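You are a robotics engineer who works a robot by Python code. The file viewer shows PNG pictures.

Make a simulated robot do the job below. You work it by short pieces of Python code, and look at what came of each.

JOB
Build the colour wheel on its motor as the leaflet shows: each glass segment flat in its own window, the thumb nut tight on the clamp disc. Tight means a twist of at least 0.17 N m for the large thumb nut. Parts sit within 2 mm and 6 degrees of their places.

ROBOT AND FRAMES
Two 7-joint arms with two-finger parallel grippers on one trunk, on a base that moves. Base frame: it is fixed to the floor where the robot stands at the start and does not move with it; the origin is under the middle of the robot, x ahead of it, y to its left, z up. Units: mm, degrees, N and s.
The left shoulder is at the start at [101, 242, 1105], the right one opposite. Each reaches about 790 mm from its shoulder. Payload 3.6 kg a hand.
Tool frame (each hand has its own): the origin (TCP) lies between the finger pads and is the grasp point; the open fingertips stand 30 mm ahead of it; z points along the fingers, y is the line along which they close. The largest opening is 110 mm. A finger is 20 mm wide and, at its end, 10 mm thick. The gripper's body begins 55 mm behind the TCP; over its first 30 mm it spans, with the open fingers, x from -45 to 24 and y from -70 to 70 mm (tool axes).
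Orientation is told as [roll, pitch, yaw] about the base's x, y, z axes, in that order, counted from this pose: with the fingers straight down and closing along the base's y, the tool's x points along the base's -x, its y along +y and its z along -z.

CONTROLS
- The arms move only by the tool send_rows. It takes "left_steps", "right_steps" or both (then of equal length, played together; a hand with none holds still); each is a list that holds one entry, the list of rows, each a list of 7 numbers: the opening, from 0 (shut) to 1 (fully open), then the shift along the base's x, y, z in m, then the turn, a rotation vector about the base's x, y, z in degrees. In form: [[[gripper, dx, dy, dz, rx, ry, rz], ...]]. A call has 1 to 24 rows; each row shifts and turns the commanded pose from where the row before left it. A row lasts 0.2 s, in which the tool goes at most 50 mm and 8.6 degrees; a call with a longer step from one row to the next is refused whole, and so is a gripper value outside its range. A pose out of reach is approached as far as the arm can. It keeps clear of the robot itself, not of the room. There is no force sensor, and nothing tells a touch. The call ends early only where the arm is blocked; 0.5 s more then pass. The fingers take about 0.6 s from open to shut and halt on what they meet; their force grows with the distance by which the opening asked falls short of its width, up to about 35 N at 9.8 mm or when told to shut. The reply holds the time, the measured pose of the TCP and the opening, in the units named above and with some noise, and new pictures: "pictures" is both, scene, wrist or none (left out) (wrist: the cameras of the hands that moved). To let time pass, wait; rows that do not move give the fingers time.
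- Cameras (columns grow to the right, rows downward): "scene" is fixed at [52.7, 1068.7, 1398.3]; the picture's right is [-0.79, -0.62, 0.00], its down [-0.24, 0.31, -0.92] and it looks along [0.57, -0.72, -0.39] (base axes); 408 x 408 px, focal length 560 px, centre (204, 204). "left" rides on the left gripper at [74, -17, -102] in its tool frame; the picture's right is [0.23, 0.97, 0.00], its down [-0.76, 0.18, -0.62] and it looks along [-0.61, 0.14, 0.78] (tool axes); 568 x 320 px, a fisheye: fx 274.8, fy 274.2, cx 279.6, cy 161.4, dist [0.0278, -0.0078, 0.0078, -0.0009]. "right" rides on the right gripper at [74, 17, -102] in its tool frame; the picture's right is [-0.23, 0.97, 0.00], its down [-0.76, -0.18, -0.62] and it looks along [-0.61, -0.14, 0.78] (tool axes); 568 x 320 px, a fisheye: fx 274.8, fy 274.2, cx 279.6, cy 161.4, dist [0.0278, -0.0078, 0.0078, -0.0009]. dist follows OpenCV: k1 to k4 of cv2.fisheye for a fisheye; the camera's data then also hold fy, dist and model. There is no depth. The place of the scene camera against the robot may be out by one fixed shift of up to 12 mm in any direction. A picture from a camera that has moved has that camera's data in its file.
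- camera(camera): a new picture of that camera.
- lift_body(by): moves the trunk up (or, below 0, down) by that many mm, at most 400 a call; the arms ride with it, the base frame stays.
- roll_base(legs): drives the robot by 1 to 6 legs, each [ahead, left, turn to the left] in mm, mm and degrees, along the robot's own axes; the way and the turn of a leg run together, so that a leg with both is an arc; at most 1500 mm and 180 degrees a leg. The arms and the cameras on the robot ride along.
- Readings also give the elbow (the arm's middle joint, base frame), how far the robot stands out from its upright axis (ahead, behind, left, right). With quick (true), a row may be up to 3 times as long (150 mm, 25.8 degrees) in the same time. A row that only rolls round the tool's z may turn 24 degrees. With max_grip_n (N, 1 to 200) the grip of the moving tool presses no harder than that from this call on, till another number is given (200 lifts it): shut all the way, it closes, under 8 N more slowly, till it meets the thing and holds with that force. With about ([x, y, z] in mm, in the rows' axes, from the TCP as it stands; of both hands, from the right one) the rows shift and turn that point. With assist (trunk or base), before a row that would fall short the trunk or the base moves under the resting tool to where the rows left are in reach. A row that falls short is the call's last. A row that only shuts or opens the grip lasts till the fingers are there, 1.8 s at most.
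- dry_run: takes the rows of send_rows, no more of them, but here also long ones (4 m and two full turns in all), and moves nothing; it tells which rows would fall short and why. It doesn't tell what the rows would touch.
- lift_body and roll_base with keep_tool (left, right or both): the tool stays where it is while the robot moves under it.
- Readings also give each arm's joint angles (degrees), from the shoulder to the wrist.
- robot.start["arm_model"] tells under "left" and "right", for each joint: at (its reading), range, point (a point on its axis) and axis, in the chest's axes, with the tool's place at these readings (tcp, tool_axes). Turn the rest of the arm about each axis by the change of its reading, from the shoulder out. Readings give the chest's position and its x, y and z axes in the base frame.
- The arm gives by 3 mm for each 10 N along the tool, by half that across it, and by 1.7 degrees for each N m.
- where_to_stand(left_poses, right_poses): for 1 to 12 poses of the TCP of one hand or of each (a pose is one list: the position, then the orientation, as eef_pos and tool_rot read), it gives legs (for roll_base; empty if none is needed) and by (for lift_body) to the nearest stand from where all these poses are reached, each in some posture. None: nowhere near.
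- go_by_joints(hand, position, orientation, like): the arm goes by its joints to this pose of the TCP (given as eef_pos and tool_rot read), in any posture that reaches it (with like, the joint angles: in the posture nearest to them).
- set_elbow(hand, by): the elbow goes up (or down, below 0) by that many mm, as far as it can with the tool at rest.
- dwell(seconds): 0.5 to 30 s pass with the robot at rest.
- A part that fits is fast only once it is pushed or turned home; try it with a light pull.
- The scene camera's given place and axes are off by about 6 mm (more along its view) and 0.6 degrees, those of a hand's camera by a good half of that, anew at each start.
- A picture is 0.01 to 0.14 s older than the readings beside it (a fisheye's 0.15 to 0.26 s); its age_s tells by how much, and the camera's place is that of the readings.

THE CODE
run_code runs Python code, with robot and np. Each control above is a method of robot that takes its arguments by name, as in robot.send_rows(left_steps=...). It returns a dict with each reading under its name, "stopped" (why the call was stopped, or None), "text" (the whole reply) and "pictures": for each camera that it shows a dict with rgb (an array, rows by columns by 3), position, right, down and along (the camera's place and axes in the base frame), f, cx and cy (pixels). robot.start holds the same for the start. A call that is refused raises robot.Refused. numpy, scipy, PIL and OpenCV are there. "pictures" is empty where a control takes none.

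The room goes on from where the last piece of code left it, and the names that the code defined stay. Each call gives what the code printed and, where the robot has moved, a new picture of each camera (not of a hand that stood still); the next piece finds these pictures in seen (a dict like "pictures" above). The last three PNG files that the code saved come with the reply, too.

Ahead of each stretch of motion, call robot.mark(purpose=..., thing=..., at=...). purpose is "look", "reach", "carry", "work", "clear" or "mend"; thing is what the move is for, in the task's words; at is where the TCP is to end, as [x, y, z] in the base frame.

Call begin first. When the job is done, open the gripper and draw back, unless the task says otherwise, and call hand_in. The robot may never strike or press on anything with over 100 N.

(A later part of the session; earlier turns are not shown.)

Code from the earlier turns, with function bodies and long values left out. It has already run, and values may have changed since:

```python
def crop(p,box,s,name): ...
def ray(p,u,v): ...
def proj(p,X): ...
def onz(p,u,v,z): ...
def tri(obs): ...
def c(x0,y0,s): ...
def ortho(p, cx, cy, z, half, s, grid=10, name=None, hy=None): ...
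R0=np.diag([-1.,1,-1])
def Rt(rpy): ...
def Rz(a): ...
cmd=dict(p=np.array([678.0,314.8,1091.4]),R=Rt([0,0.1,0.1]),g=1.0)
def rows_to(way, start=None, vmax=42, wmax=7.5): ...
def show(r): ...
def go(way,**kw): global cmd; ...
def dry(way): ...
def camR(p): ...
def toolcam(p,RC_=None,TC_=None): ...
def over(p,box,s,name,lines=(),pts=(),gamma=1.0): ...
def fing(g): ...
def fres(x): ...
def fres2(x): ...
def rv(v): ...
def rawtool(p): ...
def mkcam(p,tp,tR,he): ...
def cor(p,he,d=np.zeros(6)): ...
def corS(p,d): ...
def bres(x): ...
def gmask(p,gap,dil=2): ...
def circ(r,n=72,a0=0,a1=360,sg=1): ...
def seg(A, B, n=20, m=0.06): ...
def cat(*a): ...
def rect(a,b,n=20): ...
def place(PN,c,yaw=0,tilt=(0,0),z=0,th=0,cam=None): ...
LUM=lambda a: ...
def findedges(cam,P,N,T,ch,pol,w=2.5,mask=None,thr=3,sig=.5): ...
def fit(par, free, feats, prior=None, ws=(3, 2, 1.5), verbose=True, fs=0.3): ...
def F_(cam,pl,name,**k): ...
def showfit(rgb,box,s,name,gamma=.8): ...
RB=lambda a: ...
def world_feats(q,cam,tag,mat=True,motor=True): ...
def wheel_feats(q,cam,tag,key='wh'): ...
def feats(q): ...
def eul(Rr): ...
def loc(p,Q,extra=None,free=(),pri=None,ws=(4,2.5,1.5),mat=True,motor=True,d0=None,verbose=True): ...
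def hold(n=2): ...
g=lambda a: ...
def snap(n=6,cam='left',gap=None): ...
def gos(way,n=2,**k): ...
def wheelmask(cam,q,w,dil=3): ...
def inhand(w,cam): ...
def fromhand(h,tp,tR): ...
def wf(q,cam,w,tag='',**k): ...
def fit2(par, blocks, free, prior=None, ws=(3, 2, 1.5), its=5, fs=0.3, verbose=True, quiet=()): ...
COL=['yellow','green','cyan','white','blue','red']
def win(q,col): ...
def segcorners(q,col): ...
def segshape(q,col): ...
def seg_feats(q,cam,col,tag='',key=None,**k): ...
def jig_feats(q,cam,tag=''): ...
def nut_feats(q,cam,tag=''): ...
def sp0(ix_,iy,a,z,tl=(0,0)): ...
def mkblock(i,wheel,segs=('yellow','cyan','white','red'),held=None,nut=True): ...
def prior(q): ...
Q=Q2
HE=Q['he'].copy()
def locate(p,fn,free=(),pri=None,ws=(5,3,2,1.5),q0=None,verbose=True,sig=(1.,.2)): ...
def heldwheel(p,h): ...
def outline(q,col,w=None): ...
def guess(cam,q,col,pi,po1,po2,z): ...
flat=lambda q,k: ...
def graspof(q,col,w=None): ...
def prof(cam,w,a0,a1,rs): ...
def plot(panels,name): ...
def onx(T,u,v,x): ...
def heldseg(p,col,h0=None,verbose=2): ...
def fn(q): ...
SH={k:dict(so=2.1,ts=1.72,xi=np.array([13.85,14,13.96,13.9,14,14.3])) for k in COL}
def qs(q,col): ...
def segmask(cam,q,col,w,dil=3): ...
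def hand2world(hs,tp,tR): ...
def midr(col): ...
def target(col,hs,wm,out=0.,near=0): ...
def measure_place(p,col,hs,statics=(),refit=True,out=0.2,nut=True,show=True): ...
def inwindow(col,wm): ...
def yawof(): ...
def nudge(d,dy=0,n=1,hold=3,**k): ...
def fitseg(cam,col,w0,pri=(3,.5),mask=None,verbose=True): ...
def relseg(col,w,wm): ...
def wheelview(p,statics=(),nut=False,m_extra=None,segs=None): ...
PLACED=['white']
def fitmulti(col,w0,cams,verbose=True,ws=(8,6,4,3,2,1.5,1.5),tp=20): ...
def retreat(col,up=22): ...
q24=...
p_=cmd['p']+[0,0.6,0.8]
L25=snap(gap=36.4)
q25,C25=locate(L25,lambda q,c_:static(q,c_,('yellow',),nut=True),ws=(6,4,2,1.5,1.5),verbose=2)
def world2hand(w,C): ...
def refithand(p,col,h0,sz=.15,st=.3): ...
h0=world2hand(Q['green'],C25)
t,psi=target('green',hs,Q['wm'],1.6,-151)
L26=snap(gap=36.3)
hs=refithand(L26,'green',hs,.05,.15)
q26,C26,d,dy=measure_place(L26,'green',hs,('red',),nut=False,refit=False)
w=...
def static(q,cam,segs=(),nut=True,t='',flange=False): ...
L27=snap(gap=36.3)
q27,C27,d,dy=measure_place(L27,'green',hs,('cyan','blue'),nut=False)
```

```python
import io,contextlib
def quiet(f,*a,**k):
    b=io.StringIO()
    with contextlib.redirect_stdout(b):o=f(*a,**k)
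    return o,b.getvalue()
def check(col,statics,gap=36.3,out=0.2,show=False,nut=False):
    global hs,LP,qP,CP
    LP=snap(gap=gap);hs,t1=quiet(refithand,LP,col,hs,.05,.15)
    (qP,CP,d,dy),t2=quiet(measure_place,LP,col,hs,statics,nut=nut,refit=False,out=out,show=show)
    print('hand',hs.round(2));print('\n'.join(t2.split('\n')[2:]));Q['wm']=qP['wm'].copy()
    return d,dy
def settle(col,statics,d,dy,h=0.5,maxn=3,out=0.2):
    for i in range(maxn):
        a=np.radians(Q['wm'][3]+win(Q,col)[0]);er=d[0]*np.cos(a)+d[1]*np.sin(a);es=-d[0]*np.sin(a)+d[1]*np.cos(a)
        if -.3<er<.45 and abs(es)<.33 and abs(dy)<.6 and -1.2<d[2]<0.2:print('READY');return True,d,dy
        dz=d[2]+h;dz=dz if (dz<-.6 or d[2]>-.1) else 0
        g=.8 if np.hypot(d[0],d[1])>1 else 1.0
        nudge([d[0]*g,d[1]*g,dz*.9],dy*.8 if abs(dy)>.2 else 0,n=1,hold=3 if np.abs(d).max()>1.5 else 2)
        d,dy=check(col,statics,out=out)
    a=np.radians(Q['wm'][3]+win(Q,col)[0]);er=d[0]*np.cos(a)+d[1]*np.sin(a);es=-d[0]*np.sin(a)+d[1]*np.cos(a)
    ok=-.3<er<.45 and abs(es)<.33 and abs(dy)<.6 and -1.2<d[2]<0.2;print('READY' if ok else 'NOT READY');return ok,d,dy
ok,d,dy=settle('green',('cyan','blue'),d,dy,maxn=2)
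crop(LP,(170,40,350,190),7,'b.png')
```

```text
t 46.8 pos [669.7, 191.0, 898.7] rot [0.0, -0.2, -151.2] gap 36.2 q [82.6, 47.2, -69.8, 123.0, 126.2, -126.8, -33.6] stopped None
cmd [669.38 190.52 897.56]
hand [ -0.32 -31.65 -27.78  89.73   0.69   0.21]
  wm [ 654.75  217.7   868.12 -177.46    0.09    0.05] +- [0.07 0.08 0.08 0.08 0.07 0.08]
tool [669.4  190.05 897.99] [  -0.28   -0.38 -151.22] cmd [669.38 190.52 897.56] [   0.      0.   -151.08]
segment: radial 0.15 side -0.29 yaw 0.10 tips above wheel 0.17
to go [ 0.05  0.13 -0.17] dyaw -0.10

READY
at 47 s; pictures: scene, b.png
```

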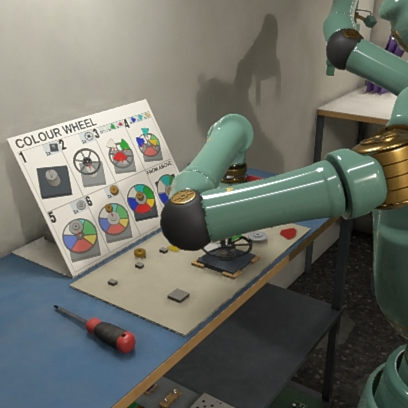

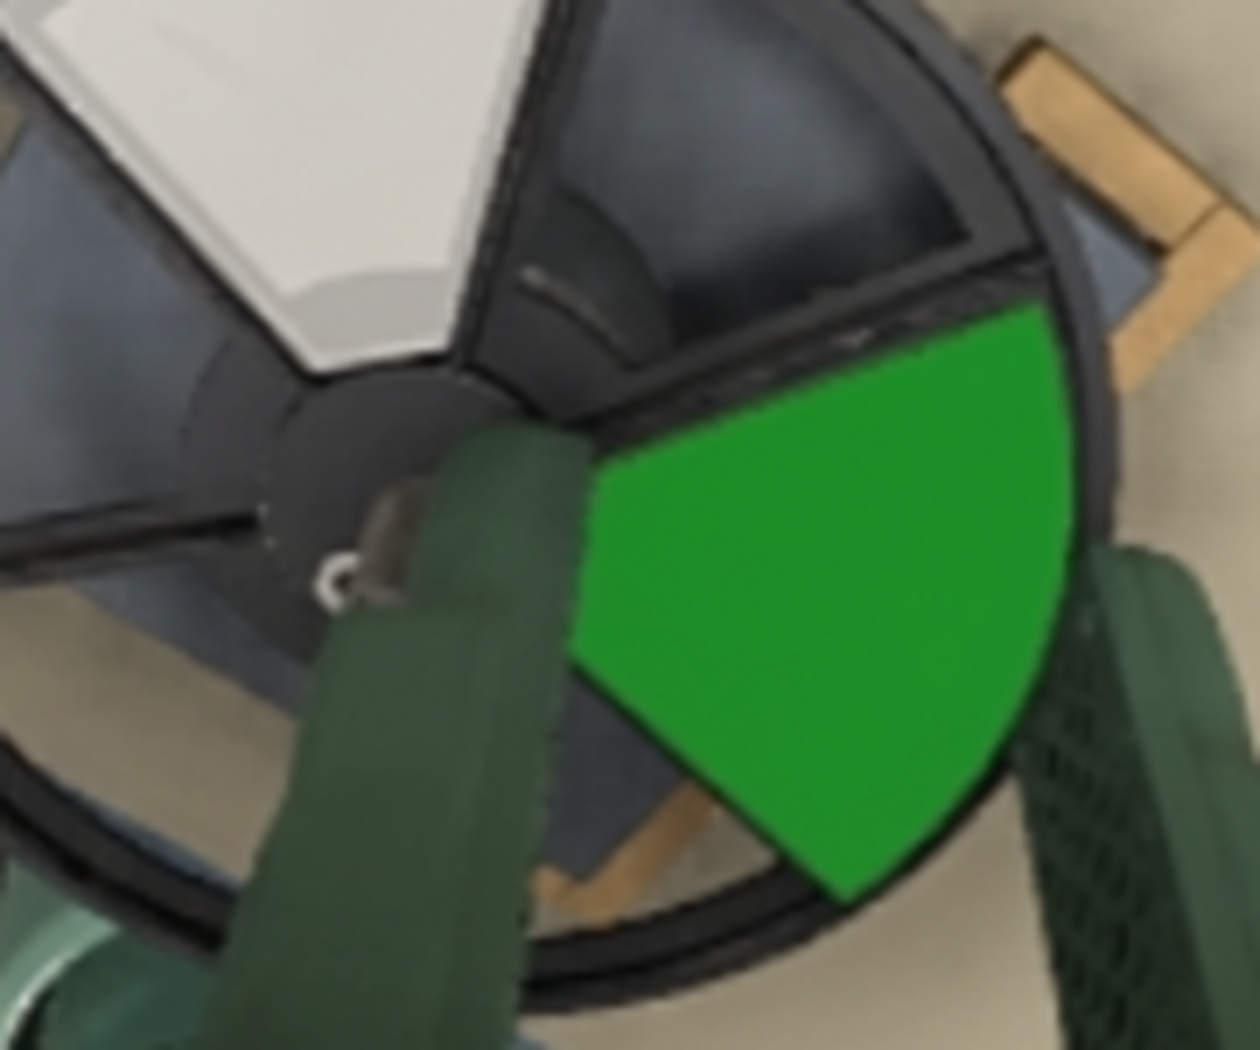

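```python
def release(col,statics,g=39.5):
    global LP,qP,CP
    a=np.radians(Q['wm'][3]+win(Q,col)[0]);u=np.array([np.cos(a),np.sin(a),0]);p=cmd['p']
    robot.mark(purpose="clear",thing=col+" glass segment",at=(p+3*u+[0,0,24]).round(1).tolist())
    w0=Q['wm'].copy()
    go([(p,cmd['R'],g),(p+1.8*u+[0,0,1.0],cmd['R'],None,1),(p+1.8*u+[0,0,1.0],cmd['R'],None,2)])
    LP=snap(gap=g)
    (qP,CP),t=quiet(wheelview,LP,statics,segs=PLACED+[col]);print('wheel',qP['wm'].round(2),'moved',(qP['wm']-w0).round(2),'tool',CP['tp'].round(2))
    Q['wm']=qP['wm'].copy()
    w=fitseg(CP,col,inwindow(col,Q['wm']),pri=(3,1.),mask=LP['mask'],verbose=False);relseg(col,w,Q['wm'])
release('green',('cyan','blue'))
crop(LP,(140,0,350,190),6,'b.png')
```

```text
t 47.8 pos [670.4, 189.9, 898.8] rot [0.0, -0.2, -151.2] gap 39.2 q [83.1, 46.8, -70.0, 122.7, 126.6, -126.9, -33.4] stopped None
cmd [670.23 188.93 898.56]
wheel [ 652.52  217.97  867.51 -178.95   -0.11   -1.12] moved [-2.24  0.27 -0.61 -1.49 -0.2  -1.17] tool [670.47 188.09 899.69]
green radial 1.43 side 3.69 top 2.27 yaw 1.82 corner heights [2.48 2.12 2.2  2.5 ]
at 48 s; pictures: scene, left, b.png
```

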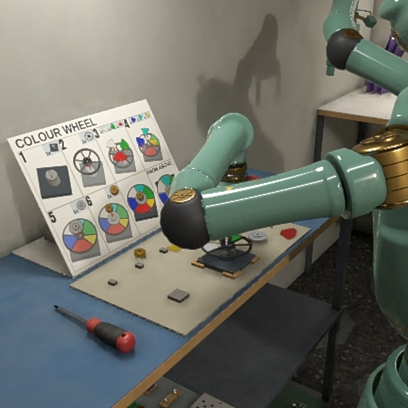

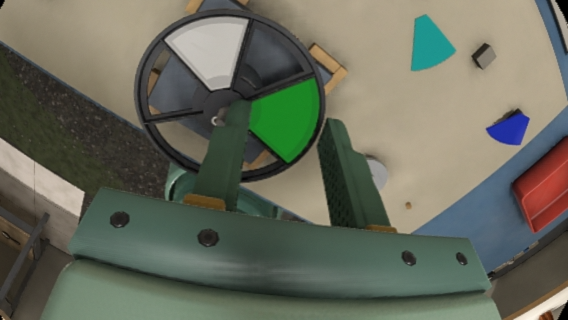

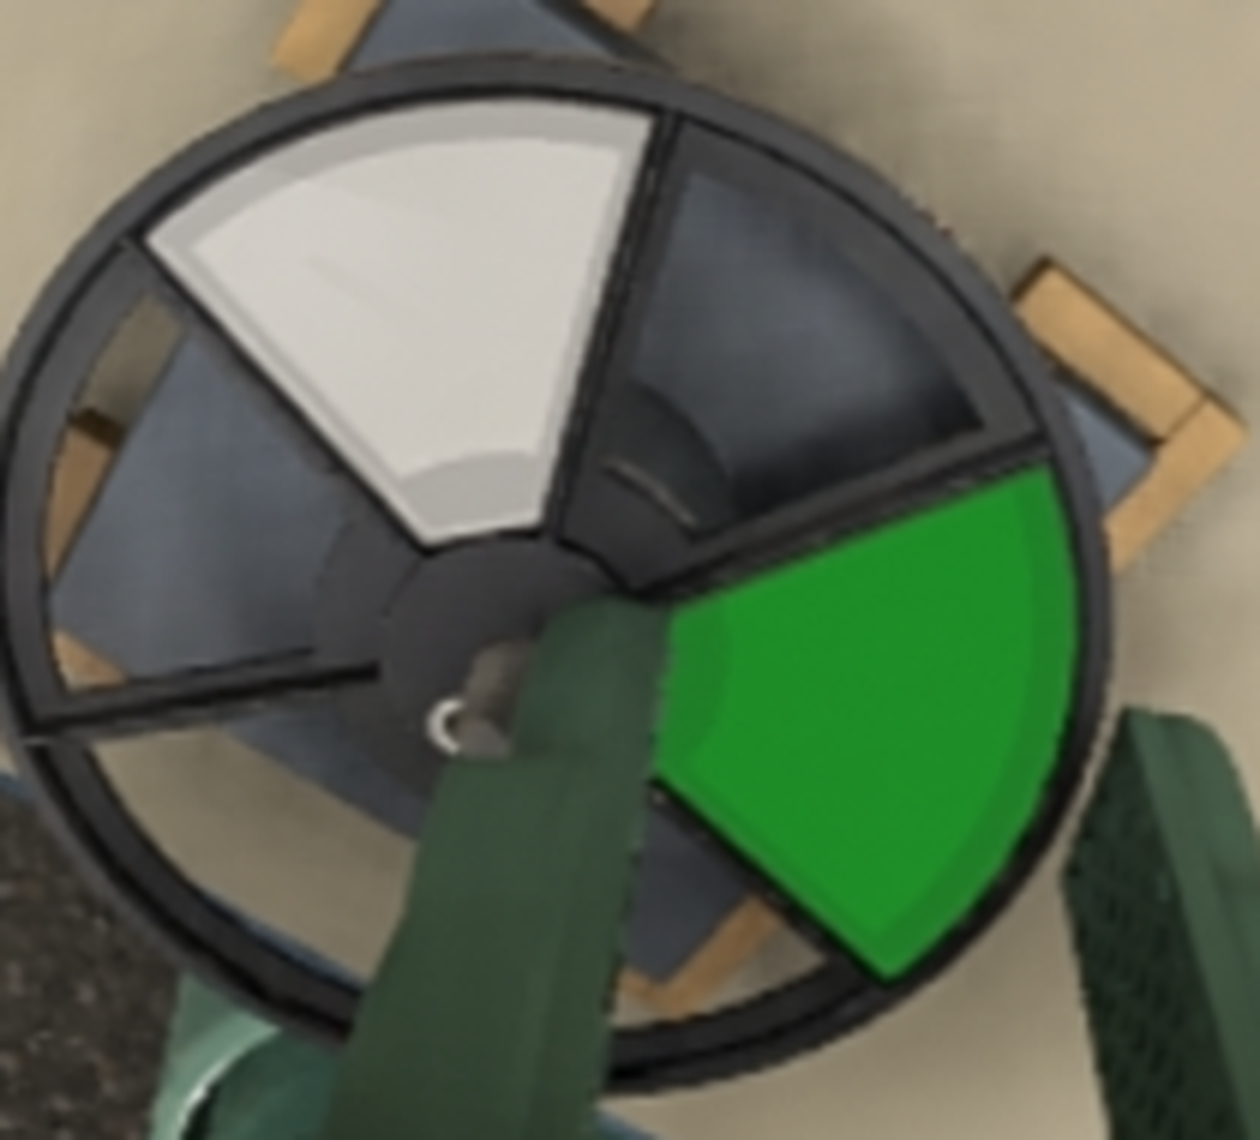

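```python
L28=LP
showfit(LP['rgb'],(110,0,400,200),4.4,'c.png')
Q['wm']=np.array([654.75,217.7,868.12,-177.46,0,0])
q28,C28=wheelview(L28,('cyan','blue'),segs=['white','green'])
showfit(LP['rgb'],(110,0,400,200),4.4,'a.png')
Q['wm']=np.array([654.3,218.4,868.12,-177.46,0,0])
q28,C28=wheelview(L28,('cyan','blue'),segs=['white','green'])
showfit(LP['rgb'],(110,0,400,200),4.4,'b.png')
```

```text
Ro 72 0.06/0.40 | Ri 37 -0.21/0.31 | sp 31 0.00/0.52 | mat 58 -0.03/0.19 | jF 6 0.14/0.13 | jN 9 -0.10/0.05 | cya 65 -0.04/0.12 | blu 65 0.09/0.17
  d [ 0.05 -2.03  0.19  0.11  0.46 -0.12] +- [0.08 0.08 0.08 0.03 0.04 0.02]
  wm [ 652.51  217.97  867.51 -178.95   -0.11   -1.12] +- [0.08 0.1  0.1  0.1  0.1  0.14]
tool [670.47 188.09 899.69] [  -0.37   -0.52 -151.35] cmd [670.23 188.93 898.56] [   0.      0.   -151.08]
Ro 73 0.06/0.39 | Ri 37 -0.20/0.31 | sp 37 0.01/0.48 | mat 58 -0.04/0.18 | jF 6 0.16/0.06 | jN 9 -0.10/0.05 | cya 65 -0.04/0.12 | blu 65 0.08/0.18
  d [ 0.04 -2.02  0.2   0.11  0.46 -0.12] +- [0.08 0.08 0.09 0.03 0.04 0.03]
  wm [ 652.51  218.03  867.53 -178.87   -0.17   -1.16] +- [0.08 0.1  0.1  0.08 0.09 0.13]
tool [670.46 188.11 899.7 ] [  -0.37   -0.51 -151.35] cmd [670.23 188.93 898.56] [   0.      0.   -151.08]
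at 48 s; pictures: c.png, a.png, b.png
```

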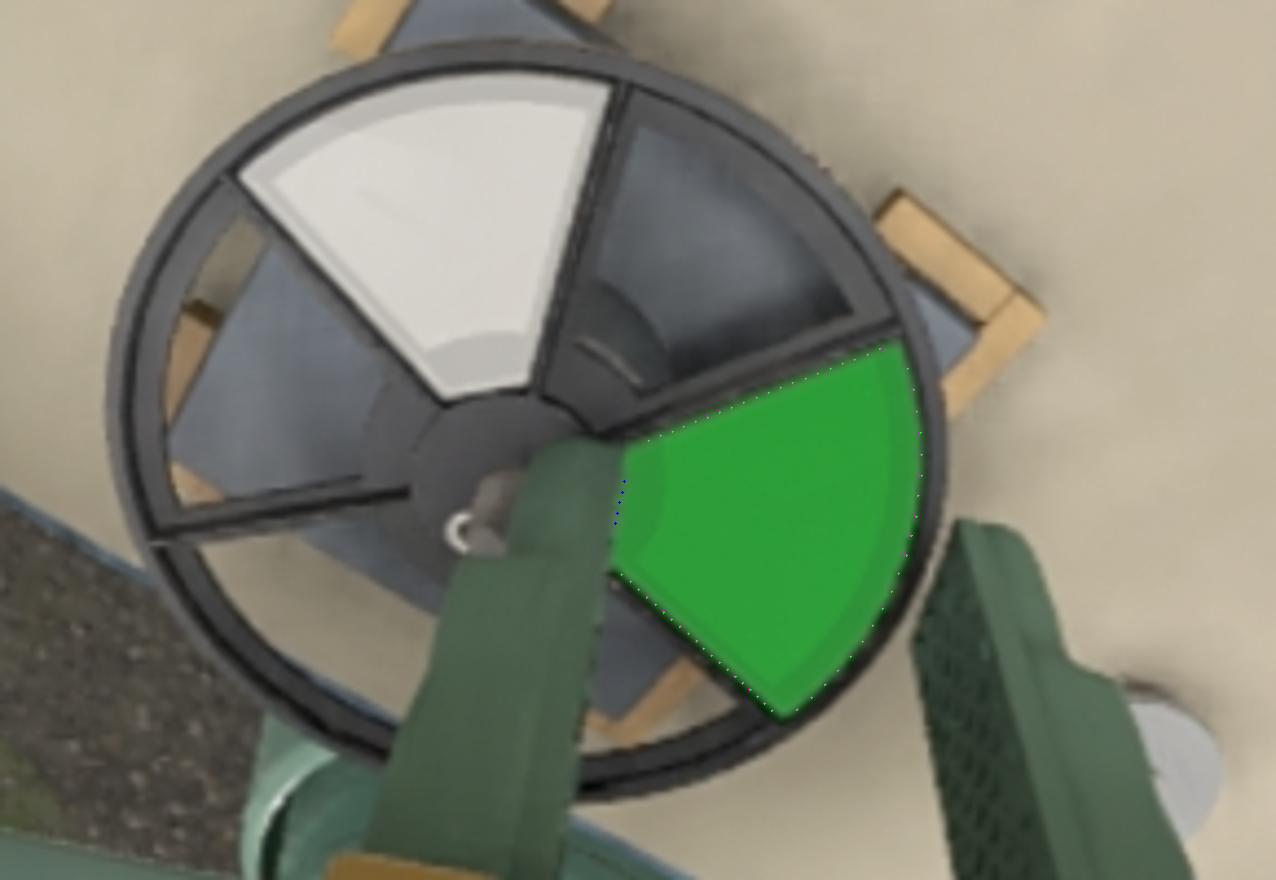

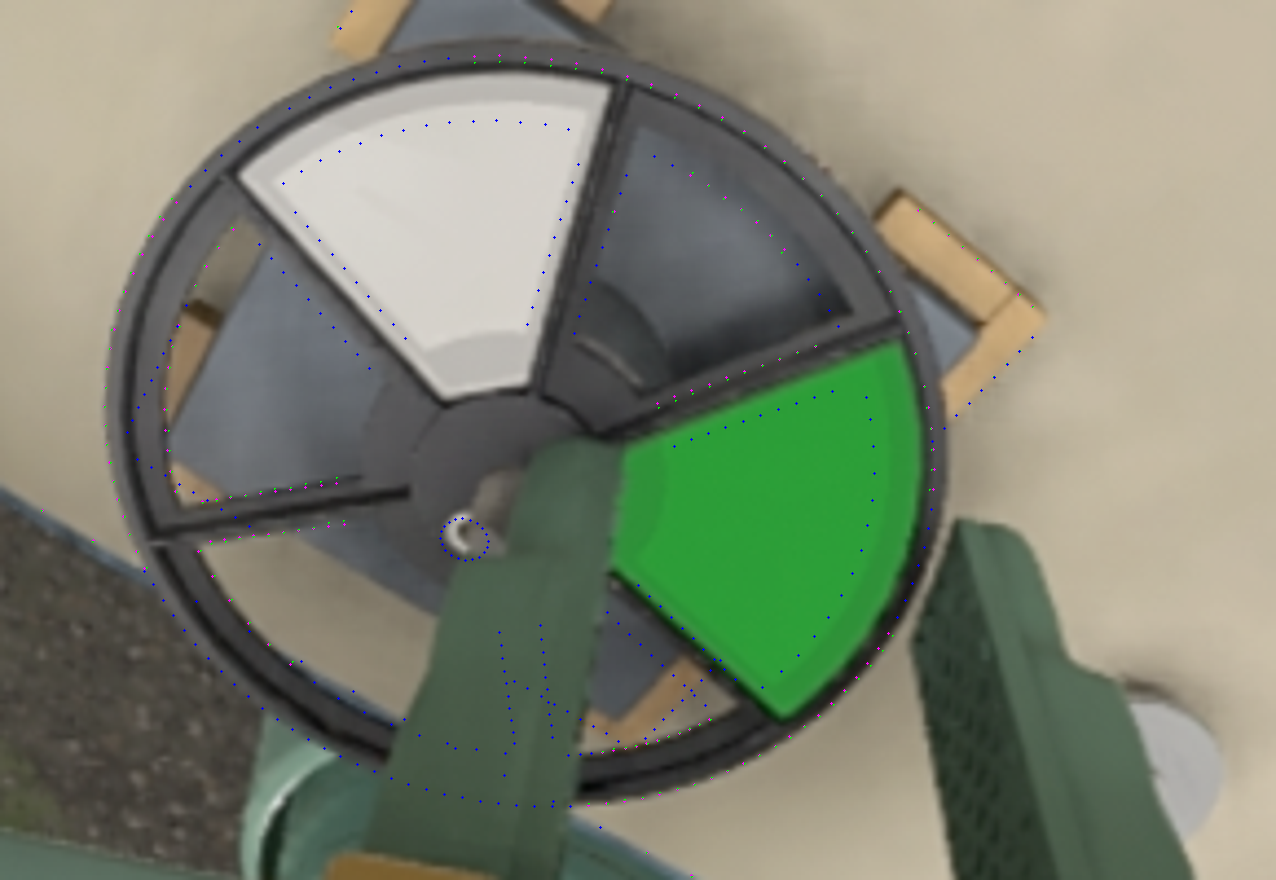

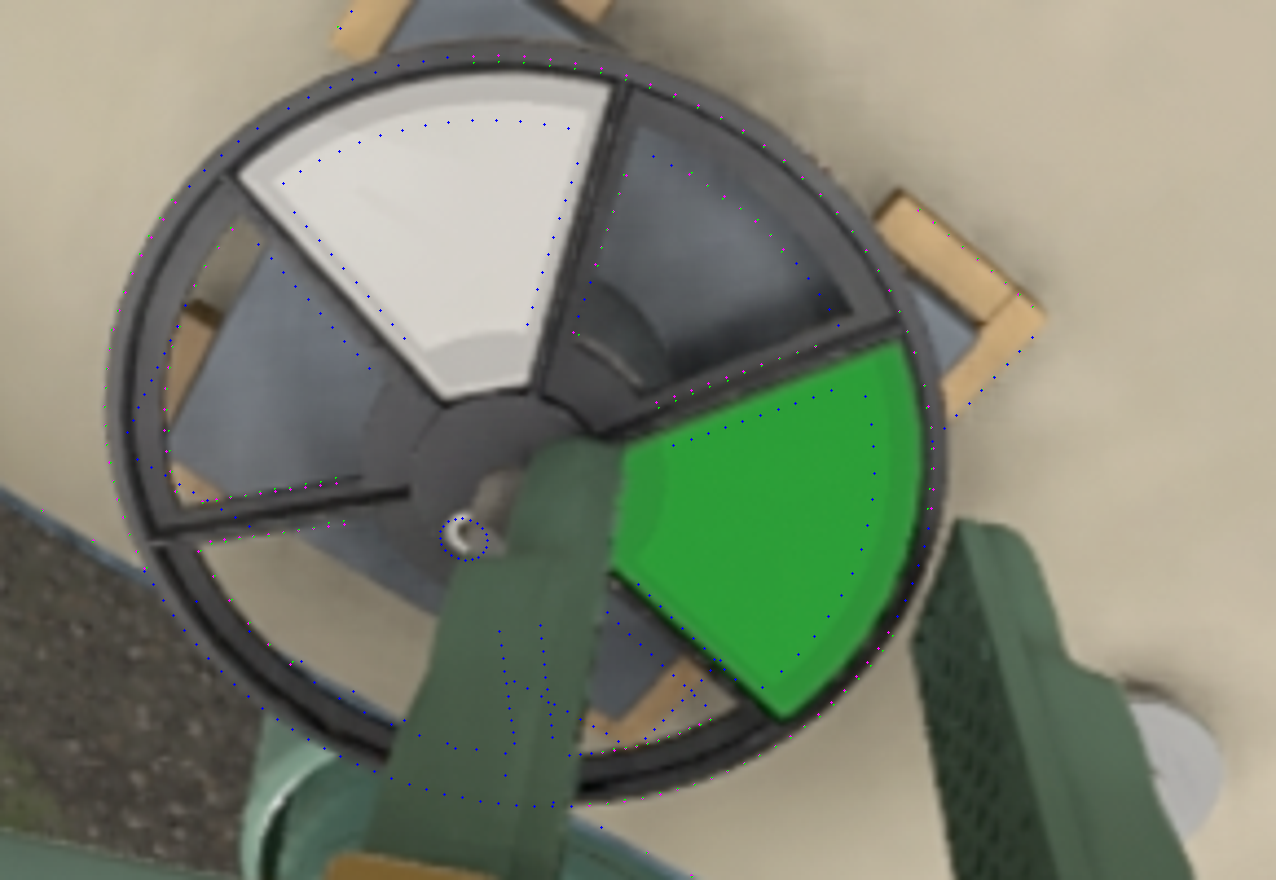

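```python
def wheelview(p,statics=(),nut=False,m_extra=None,segs=None,loose=.4):
    c_=cor(p,HE);segs=PLACED if segs is None else segs;m1=p['mask'].copy()
    if m_extra is not None:m1|=m_extra
    def masks(c_):
        mp=m1.copy();m2=m1|wheelmask(c_,Q,Q['wm'],dil=5)
        for k in segs:
            mp|=segmask(c_,Q,k,inwindow(k,Q['wm']),dil=2);m2|=segmask(c_,Q,k,inwindow(k,Q['wm']),dil=5)
        return mp,m2
    mp,m2=masks(c_)
    (q1,C1_),_=quiet(locate,p,lambda q,c_:static(q,dict(c_,mask=m2),statics,nut=nut),ws=(6,4,2.5,1.5),verbose=False)
    mp,m2=masks(C1_)
    def fn(q,c_):
        o=wheel_feats(q,dict(c_,mask=m1),'',key='wm')
        for f in o:
            if f['name'] in('Ri','sp'):f['mask']=mp
        return o+static(q,dict(c_,mask=m2),statics,nut=nut)
    w0=Q['wm'].copy()
    return locate(p,fn,['wm'],pri=lambda q:[(q['wm'][:2]-w0[:2])/loose,(q['wm'][2]-868.05)/.1,q['wm'][4:]/.12,(q['wm'][3]-w0[3])/1.],ws=(3,2.5,2,1.5,1.5),q0=q1)
def measure_place(p,col,hs,statics=(),refit=False,out=0.2,nut=False,show=True):
    c_=cor(p,HE)
    q,C=wheelview(p,statics,nut,m_extra=segmask(c_,Q,col,hand2world(hs,c_['tp'],c_['tR'])))
    psi0=eul(p['cmd']['R'])[2];t,psi=target(col,hs,q['wm'],out,psi0);e=eul(C['tR'])[2];e+=360*np.round((psi-e)/360)
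    w=hand2world(hs,C['tp'],C['tR']);a=q['wm'][3]+win(Q,col)[0];M=rv([w[4],w[5],0])@Rz(w[3]);mid=w[:3]+M@[midr(col),0,0];rel=Rz(-a)@(mid-q['wm'][:3])
    dy=-((w[3]-a+180)%360-180)
    print('segment: radial %.2f side %.2f yaw %.2f bottom above wheel %.2f tips above wheel %.2f tilt'%(rel[0]-31.3,rel[1],-dy,rel[2]-1.7,C['tp'][2]-29.7-q['wm'][2]),w[4:].round(2))
    d=Rz(a)@[31.3+out-rel[0],-rel[1],q['wm'][2]+29.7-C['tp'][2]];print('to go',d.round(2),'dyaw %.2f'%dy)
    if show:showfit(p['rgb'],(110,0,450,220),3.8,'a.png')
    return q,C,d,dy
def check(col,statics,gap=36.3,out=0.2,show=False,nut=False):
    global hs,LP,qP,CP
    LP=snap(gap=gap);hs,t1=quiet(refithand,LP,col,hs,.05,.15);print('hand',hs.round(2))
    qP,CP,d,dy=measure_place(LP,col,hs,statics,nut=nut,out=out,show=show);Q['wm']=qP['wm'].copy()
    return d,dy
Q['wm']=np.array([654.75,217.7,868.12,-177.46,0,0])
q28,C28=wheelview(L28,('cyan','blue'),segs=['white','green'])
showfit(LP['rgb'],(110,0,400,200),4.4,'a.png')
w=fitseg(C28,'green',inwindow('green',q28['wm']),pri=(3,1.),mask=LP['mask'],verbose=False);relseg('green',w,q28['wm'])
```

```text
Ro 81 -0.02/0.20 | Ri 33 0.10/0.17 | sp 40 0.03/0.34 | mat 58 0.07/0.16 | jF 6 -0.05/0.07 | jN 9 0.14/0.08 | cya 65 -0.14/0.09 | blu 65 0.05/0.17
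  d [-0.32 -2.39 -0.33  0.08  0.32 -0.  ] +- [0.08 0.07 0.07 0.03 0.04 0.02]
  wm [ 654.73  217.76  868.05 -177.37    0.1     0.12] +- [0.07 0.08 0.08 0.07 0.07 0.09]
tool [670.1  187.74 899.17] [  -0.28   -0.41 -151.23] cmd [670.23 188.93 898.56] [   0.      0.   -151.08]
green radial 0.43 side 0.58 top 1.36 yaw 0.38 corner heights [1.53 1.09 1.41 1.62]
at 48 s; pictures: a.png
```

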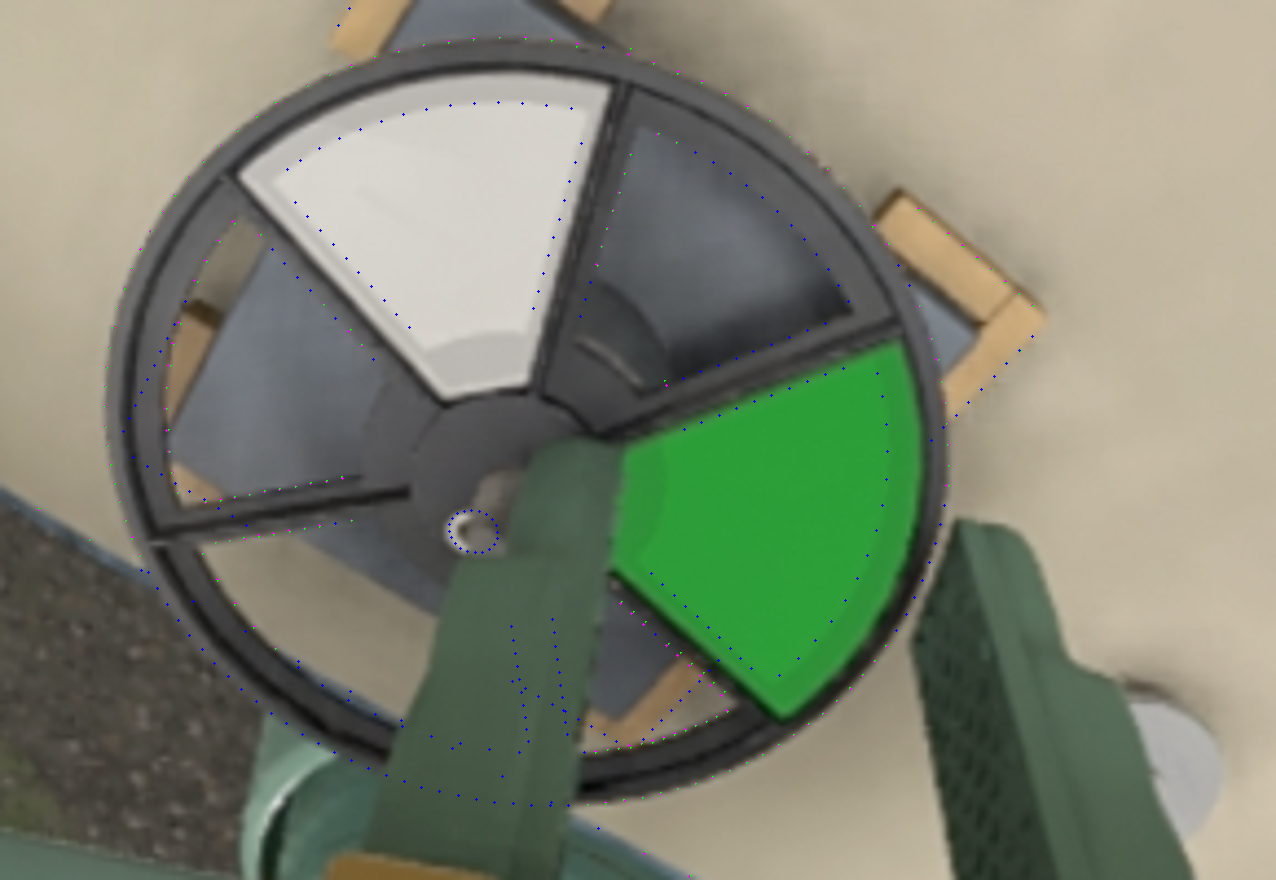

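```python
PLACED=['white','green'];Q['wm']=q28['wm'].copy()
a=np.radians(Q['wm'][3]+win(Q,'green')[0]);u=np.array([np.cos(a),np.sin(a),0])
r=go([(cmd['p']+1.5*u+[0,0,22],cmd['R'],None,2)])
g_=graspof(qs(Q,'red'),'red');print(g_)
robot.mark(purpose="reach",thing="red glass segment",at=[g_[0],g_[1],855.6])
r=gos([([645,100,922],-112,43),([g_[0]+2,g_[1]+8,895],-78,None),([g_[0],g_[1],867],-71.3,None,3)],n=3)
L29=snap(gap=43)
def measure_pick(p,col,statics,nut=False,pri=None,show=True):
    (q1,C1_),_=quiet(locate,p,lambda q,c_:static(q,c_,tuple(statics)+(col,),nut=nut),ws=(8,6,4,2.5),verbose=False)
    q,C=locate(p,lambda q,c_:static(q,c_,statics,nut=nut)+seg_feats(qs(q,col),c_,col),[col],pri=pri or (lambda q:[q[col][4:]/.02,(q[col][2]-827.58)/.05]),ws=(4,3,2,1.5,1.5),q0=q1)
    g=graspof(qs(q,col),col);print('grasp',g.round(2),'rel',(g-C['tp']).round(2),'yaw in hand',world2hand(q[col],C)[3].round(2))
    if show:showfit(p['rgb'],(0,0,568,250),2.4,'a.png')
    return q,C,g
q29,C29,g_=measure_pick(L29,'red',('cyan',))
```

```text
t 48.7 pos [672.3, 186.0, 920.2] rot [-0.1, -0.2, -151.2] gap 39.2 q [87.4, 46.6, -70.8, 122.6, 131.0, -128.0, -31.7] stopped None
cmd [670.95 187.62 920.56]
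[621.12108818  20.65492527 827.60655469]
t 52.1 pos [620.5, 19.0, 866.6] rot [-0.3, 0.1, -71.3] gap 43.5 q [97.7, 17.4, -94.1, 116.7, 116.5, -105.5, 61.6] stopped None
cmd [621.12  20.65 867.  ]
mat 23 0.07/0.09 | jF 4 0.67/0.13 | jN 3 -1.37/0.07 | cya 65 0.01/0.05 | red 65 -0.14/0.17
  d [-0.09 -2.8  -2.04  0.29 -0.21  0.35] +- [0.37 0.22 0.16 0.08 0.04 0.08]
  red [ 651.96   30.17  827.61 -161.37   -0.      0.  ] +- [0.33 0.16 0.05 0.15 0.02 0.02]
tool [620.96  17.13 864.57] [ -0.04   0.36 -71.08] cmd [621.12  20.65 867.  ] [  0.    0.  -71.3]
grasp [621.54  19.92 827.62] rel [  0.58   2.78 -36.96] yaw in hand -90.3
at 52 s; pictures: scene, left, a.png
```

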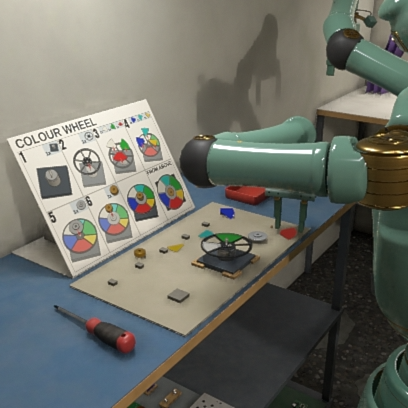

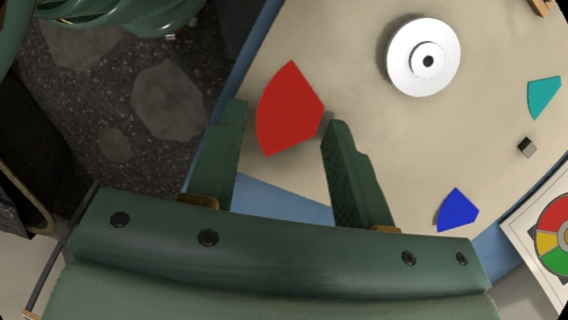

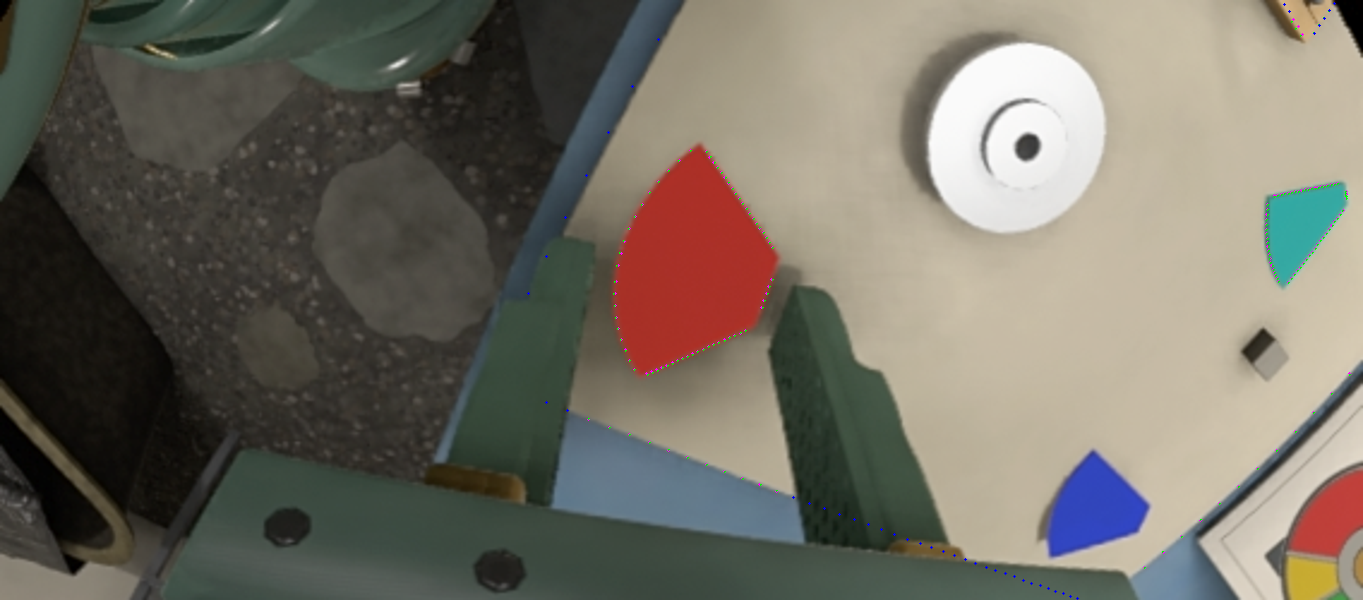

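```python
r=go([(cmd['p']+[0.5,2.2,-5],cmd['R'],None,2),(cmd['p']+[0.5,2.2,-10.2],cmd['R'],None,2),(cmd['p']+[0.5,2.2,-10.2],cmd['R'],None,3)])
L30=snap(gap=43.4)
q30,C30,g_=measure_pick(L30,'red',('cyan','blue'),show=False)
crop(L30,(190,40,400,200),6,'b.png')
```

```text
t 53.6 pos [621.1, 20.8, 856.9] rot [-0.3, 0.1, -71.3] gap 43.5 q [96.3, 17.9, -94.7, 116.7, 114.7, -105.0, 61.0] stopped None
cmd [621.62  22.85 856.8 ]
mat 22 0.05/0.13 | jF 3 0.82/0.01 | cya 57 0.03/0.06 | blu 43 -0.08/0.14 | red 65 -0.11/0.16
  d [ 1.14 -2.41 -1.73  0.13 -0.22  0.35] +- [0.14 0.2  0.13 0.06 0.04 0.06]
  red [ 652.47   30.07  827.61 -161.27   -0.      0.  ] +- [0.13 0.16 0.05 0.14 0.02 0.02]
tool [622.21  19.48 854.9 ] [ -0.06   0.28 -71.04] cmd [621.62  22.85 856.8 ] [  0.    0.  -71.3]
grasp [622.07  19.76 827.61] rel [ -0.14   0.28 -27.28] yaw in hand -90.23
at 54 s; pictures: scene, left, b.png
```

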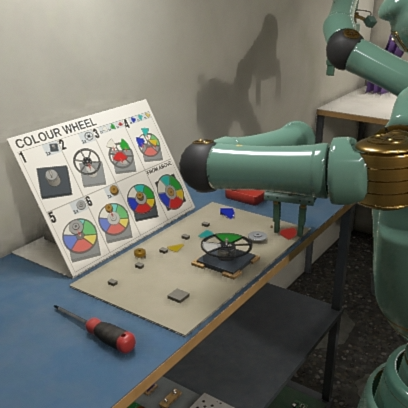

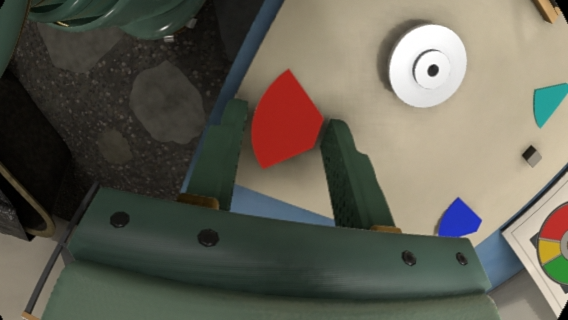

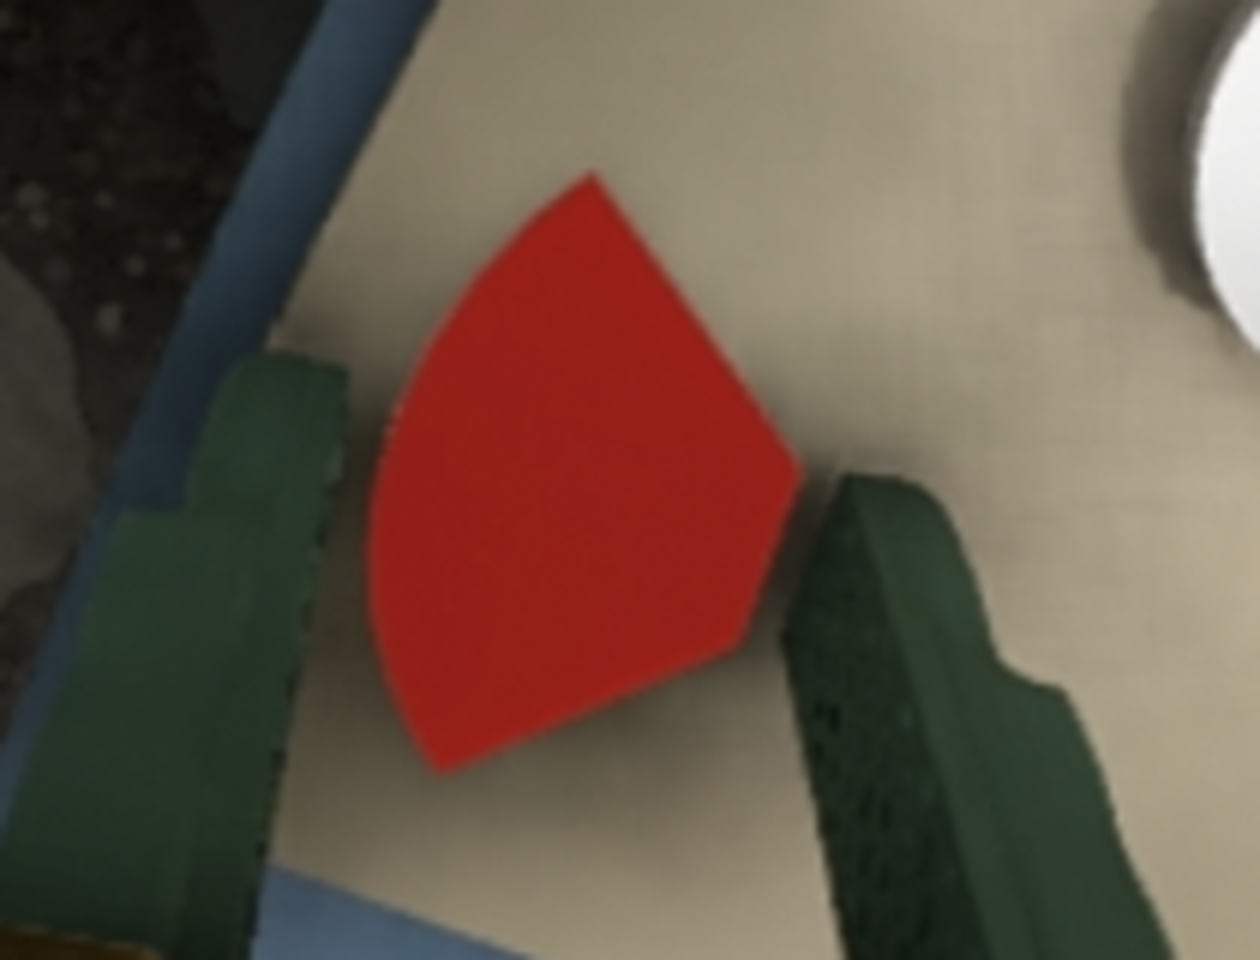

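```python
r=go([(cmd['p'],cmd['R'],0.)],max_grip_n=10)
def fithand_free(p,col,h0):
    c_=mkcam(p,np.zeros(3),R0,HE);c_['mask']=None;q=qs(Q,col);q['_s']=h0.copy();i=COL.index(col);x0=q['xi'].copy()
    q=fit2(q,[(lambda q:seg_feats(q,c_,col,key='_s'),None)],['_s','so','xi'],lambda q:[(q['_s'][4:]-h0[4:])/.25,(q['_s'][2]-h0[2])/.05,(q['xi']-x0)/.5],ws=(5,3,2,1.5,1.5))
    SH[col]=dict(SH[col],so=float(q['so']),xi=q['xi']);return q['_s']
assert 34<r['left_finger_gap']<38
h0=world2hand(q30['red'],C30);h0[2]=-29.7+1.72;h0[4:]=0
t,psi=target('red',h0,Q['wm'],1.6,-90);print(t,psi)
robot.mark(purpose="carry",thing="red glass segment",at=[*t.round(1),898])
r=gos([(cmd['p']+[0,0,10],cmd['R'],None,2),([621,70,912],-76,None),([*(t+[0,-35]),924],psi+3,None),([*t,917],psi,None,2)],n=3)
L31=snap(gap=36.3);hs=fithand_free(L31,'red',h0)
d,dy=check('red',('cyan','yellow'),show=True)
```

```text
t 54.9 pos [621.5, 20.6, 857.1] rot [-0.1, -0.2, -71.4] gap 28.3 q [96.3, 18.0, -94.7, 116.9, 114.2, -104.9, 61.1] stopped None
cmd [621.62  22.85 856.8 ]
Traceback (most recent call last):
  File "code57", line 7, in <module>
    assert 34<r['left_finger_gap']<38
           ^^^^^^^^^^^^^^^^^^^^^^^^^^
AssertionError
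at 55 s; pictures: scene, left
```

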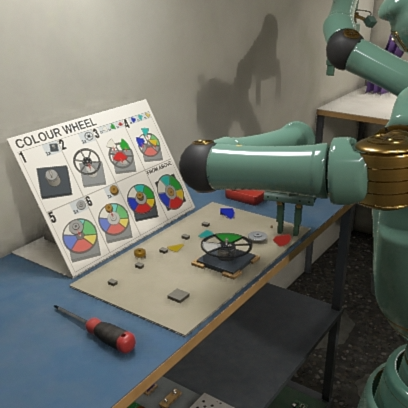

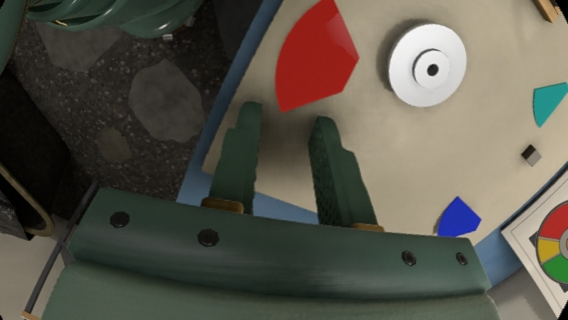

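```python
print(r['text'])
L31=snap(gap=26);S31=snap(cam='scene')
crop(L31,(170,0,470,200),4.3,'a.png');crop(S31,(230,190,320,270),11,'b.png')
```

```text
t: 54.9
left_eef_pos: [621.5, 20.6, 857.1]
left_tool_rot: [-0.1, -0.2, -71.4]
left_finger_gap: 28.3
left_joint angles: [96.3, 18.0, -94.7, 116.9, 114.2, -104.9, 61.1]
left_elbow: [641.4, 309.9, 1068.6]
right_eef_pos: [746.4, -445.4, 1144.2]
right_tool_rot: [0.0, 0.0, 0.0]
right_finger_gap: 110.2
right_joint angles: [121.9, -10.8, 73.5, 74.5, 14.3, 150.1, 48.7]
right_elbow: [625.6, -213.4, 1213.9]
left joints allow a turn about the tool's z of: [260.0, -120.0]
trunk travel left (down, up): [-223.0, 540.0]
robot x, y, heading: [235.8, -0.5, 0.1]
stands out: [571.0, 281.0, 367.0, 515.0]
chest position: [316.8, -0.4, 1109.7]
chest axes: [[0.9742, 0.0, -0.2256], [0.0, 1.0, 0.0001], [0.2256, -0.0001, 0.9742]]
at 56 s; pictures: a.png, b.png
```

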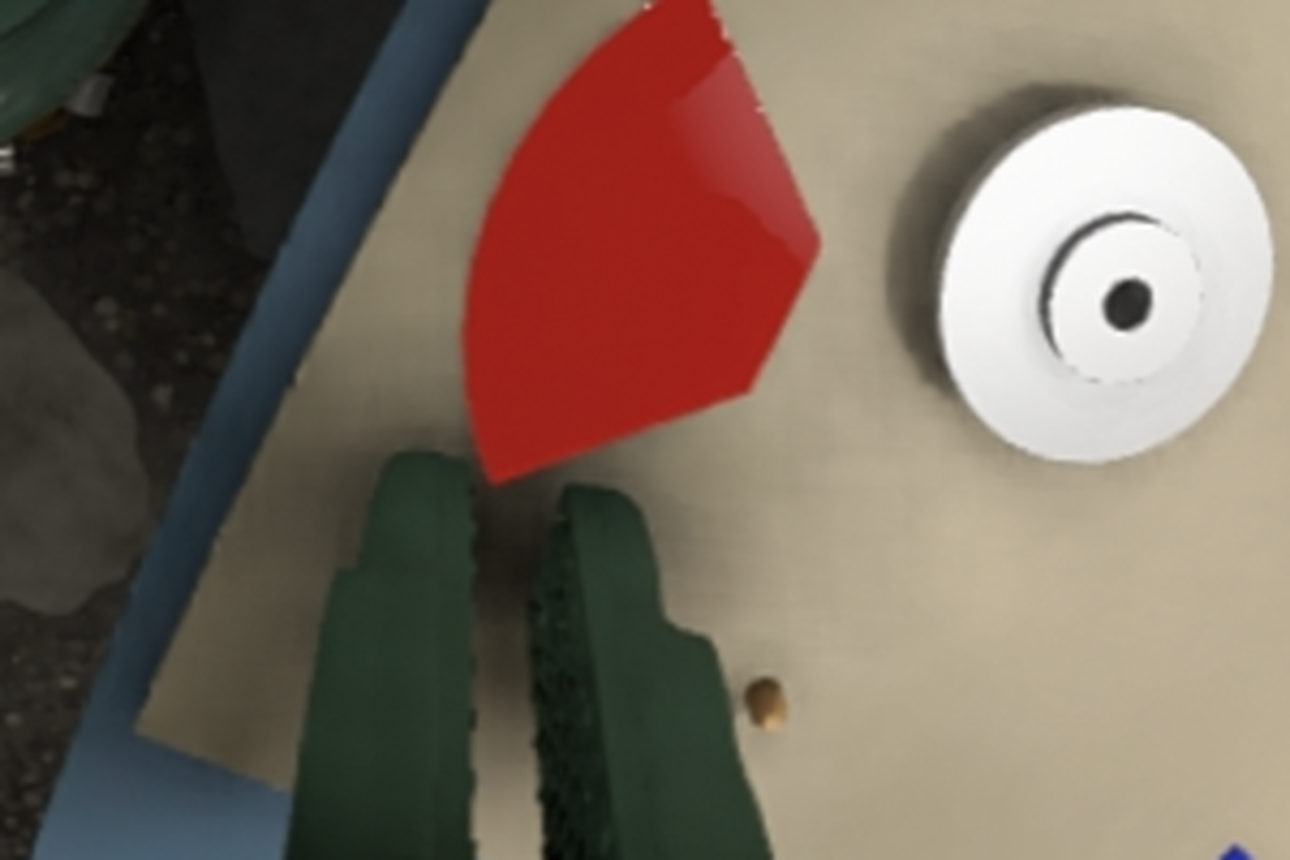

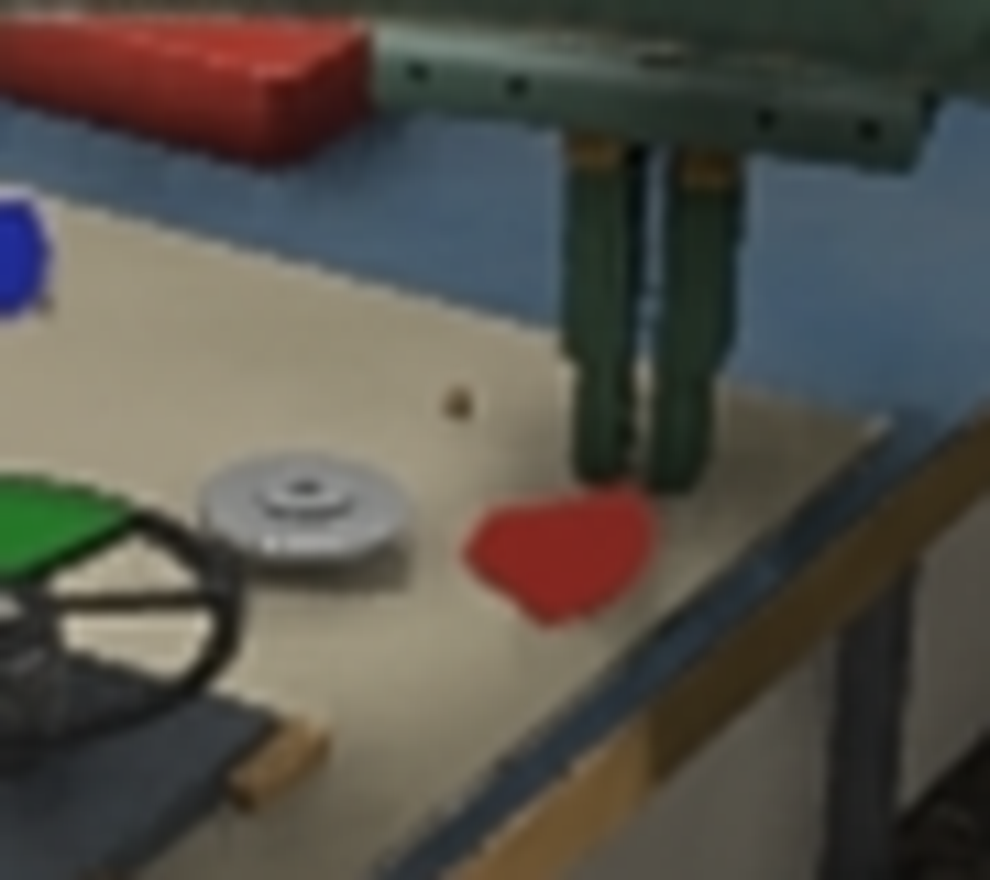

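```python
L31=snap(gap=9)
c_=cor(L31,HE);f=c(170,0,4.3)
q=qs(Q,'red');I=(onz(c_,*f(820,243),827.6)+onz(c_,*f(750,392),827.6))/2;d=onz(c_,*f(820,243),827.6)-onz(c_,*f(750,392),827.6);a=np.degrees(np.arctan2(d[1],d[0]))+90
Q['red']=np.array([I[0]-14.3*np.cos(np.radians(a)),I[1]-14.3*np.sin(np.radians(a)),827.6,a-360,0,0]);print(Q['red'])
q31,C31,g_=measure_pick(L31,'red',('cyan','blue'))
print(q31['red']-q30['red'],g_-graspof(qs(q30,'red'),'red'), C31['tR'].T@(g_-C31['tp']))
```

```text
[ 646.36843122   66.72069963  827.6        -166.26863808    0.            0.        ]
mat 10 -0.07/0.04 | jF 3 0.75/0.08 | cya 58 0.06/0.08 | blu 43 -0.16/0.15 | red 59 -0.10/0.15
  d [ 1.6   0.52 -2.52  0.09 -0.44  0.11] +- [0.16 0.39 0.15 0.09 0.04 0.12]
  red [ 647.26   67.34  827.61 -167.2    -0.      0.  ] +- [0.13 0.32 0.05 0.17 0.02 0.02]
tool [622.16  20.89 854.71] [  0.2   -0.22 -71.31] cmd [621.62  22.85 856.8 ] [  0.    0.  -71.3]
grasp [615.96  60.23 827.61] rel [ -6.21  39.34 -27.1 ] yaw in hand -95.9
[-5.21476449 37.27080237 -0.00299855 -5.93378666  0.00196783  0.00106077] [-6.11754    40.46872051 -0.00285606] [39.3538047   6.63271464 26.97565812]
at 56 s; pictures: a.png
```

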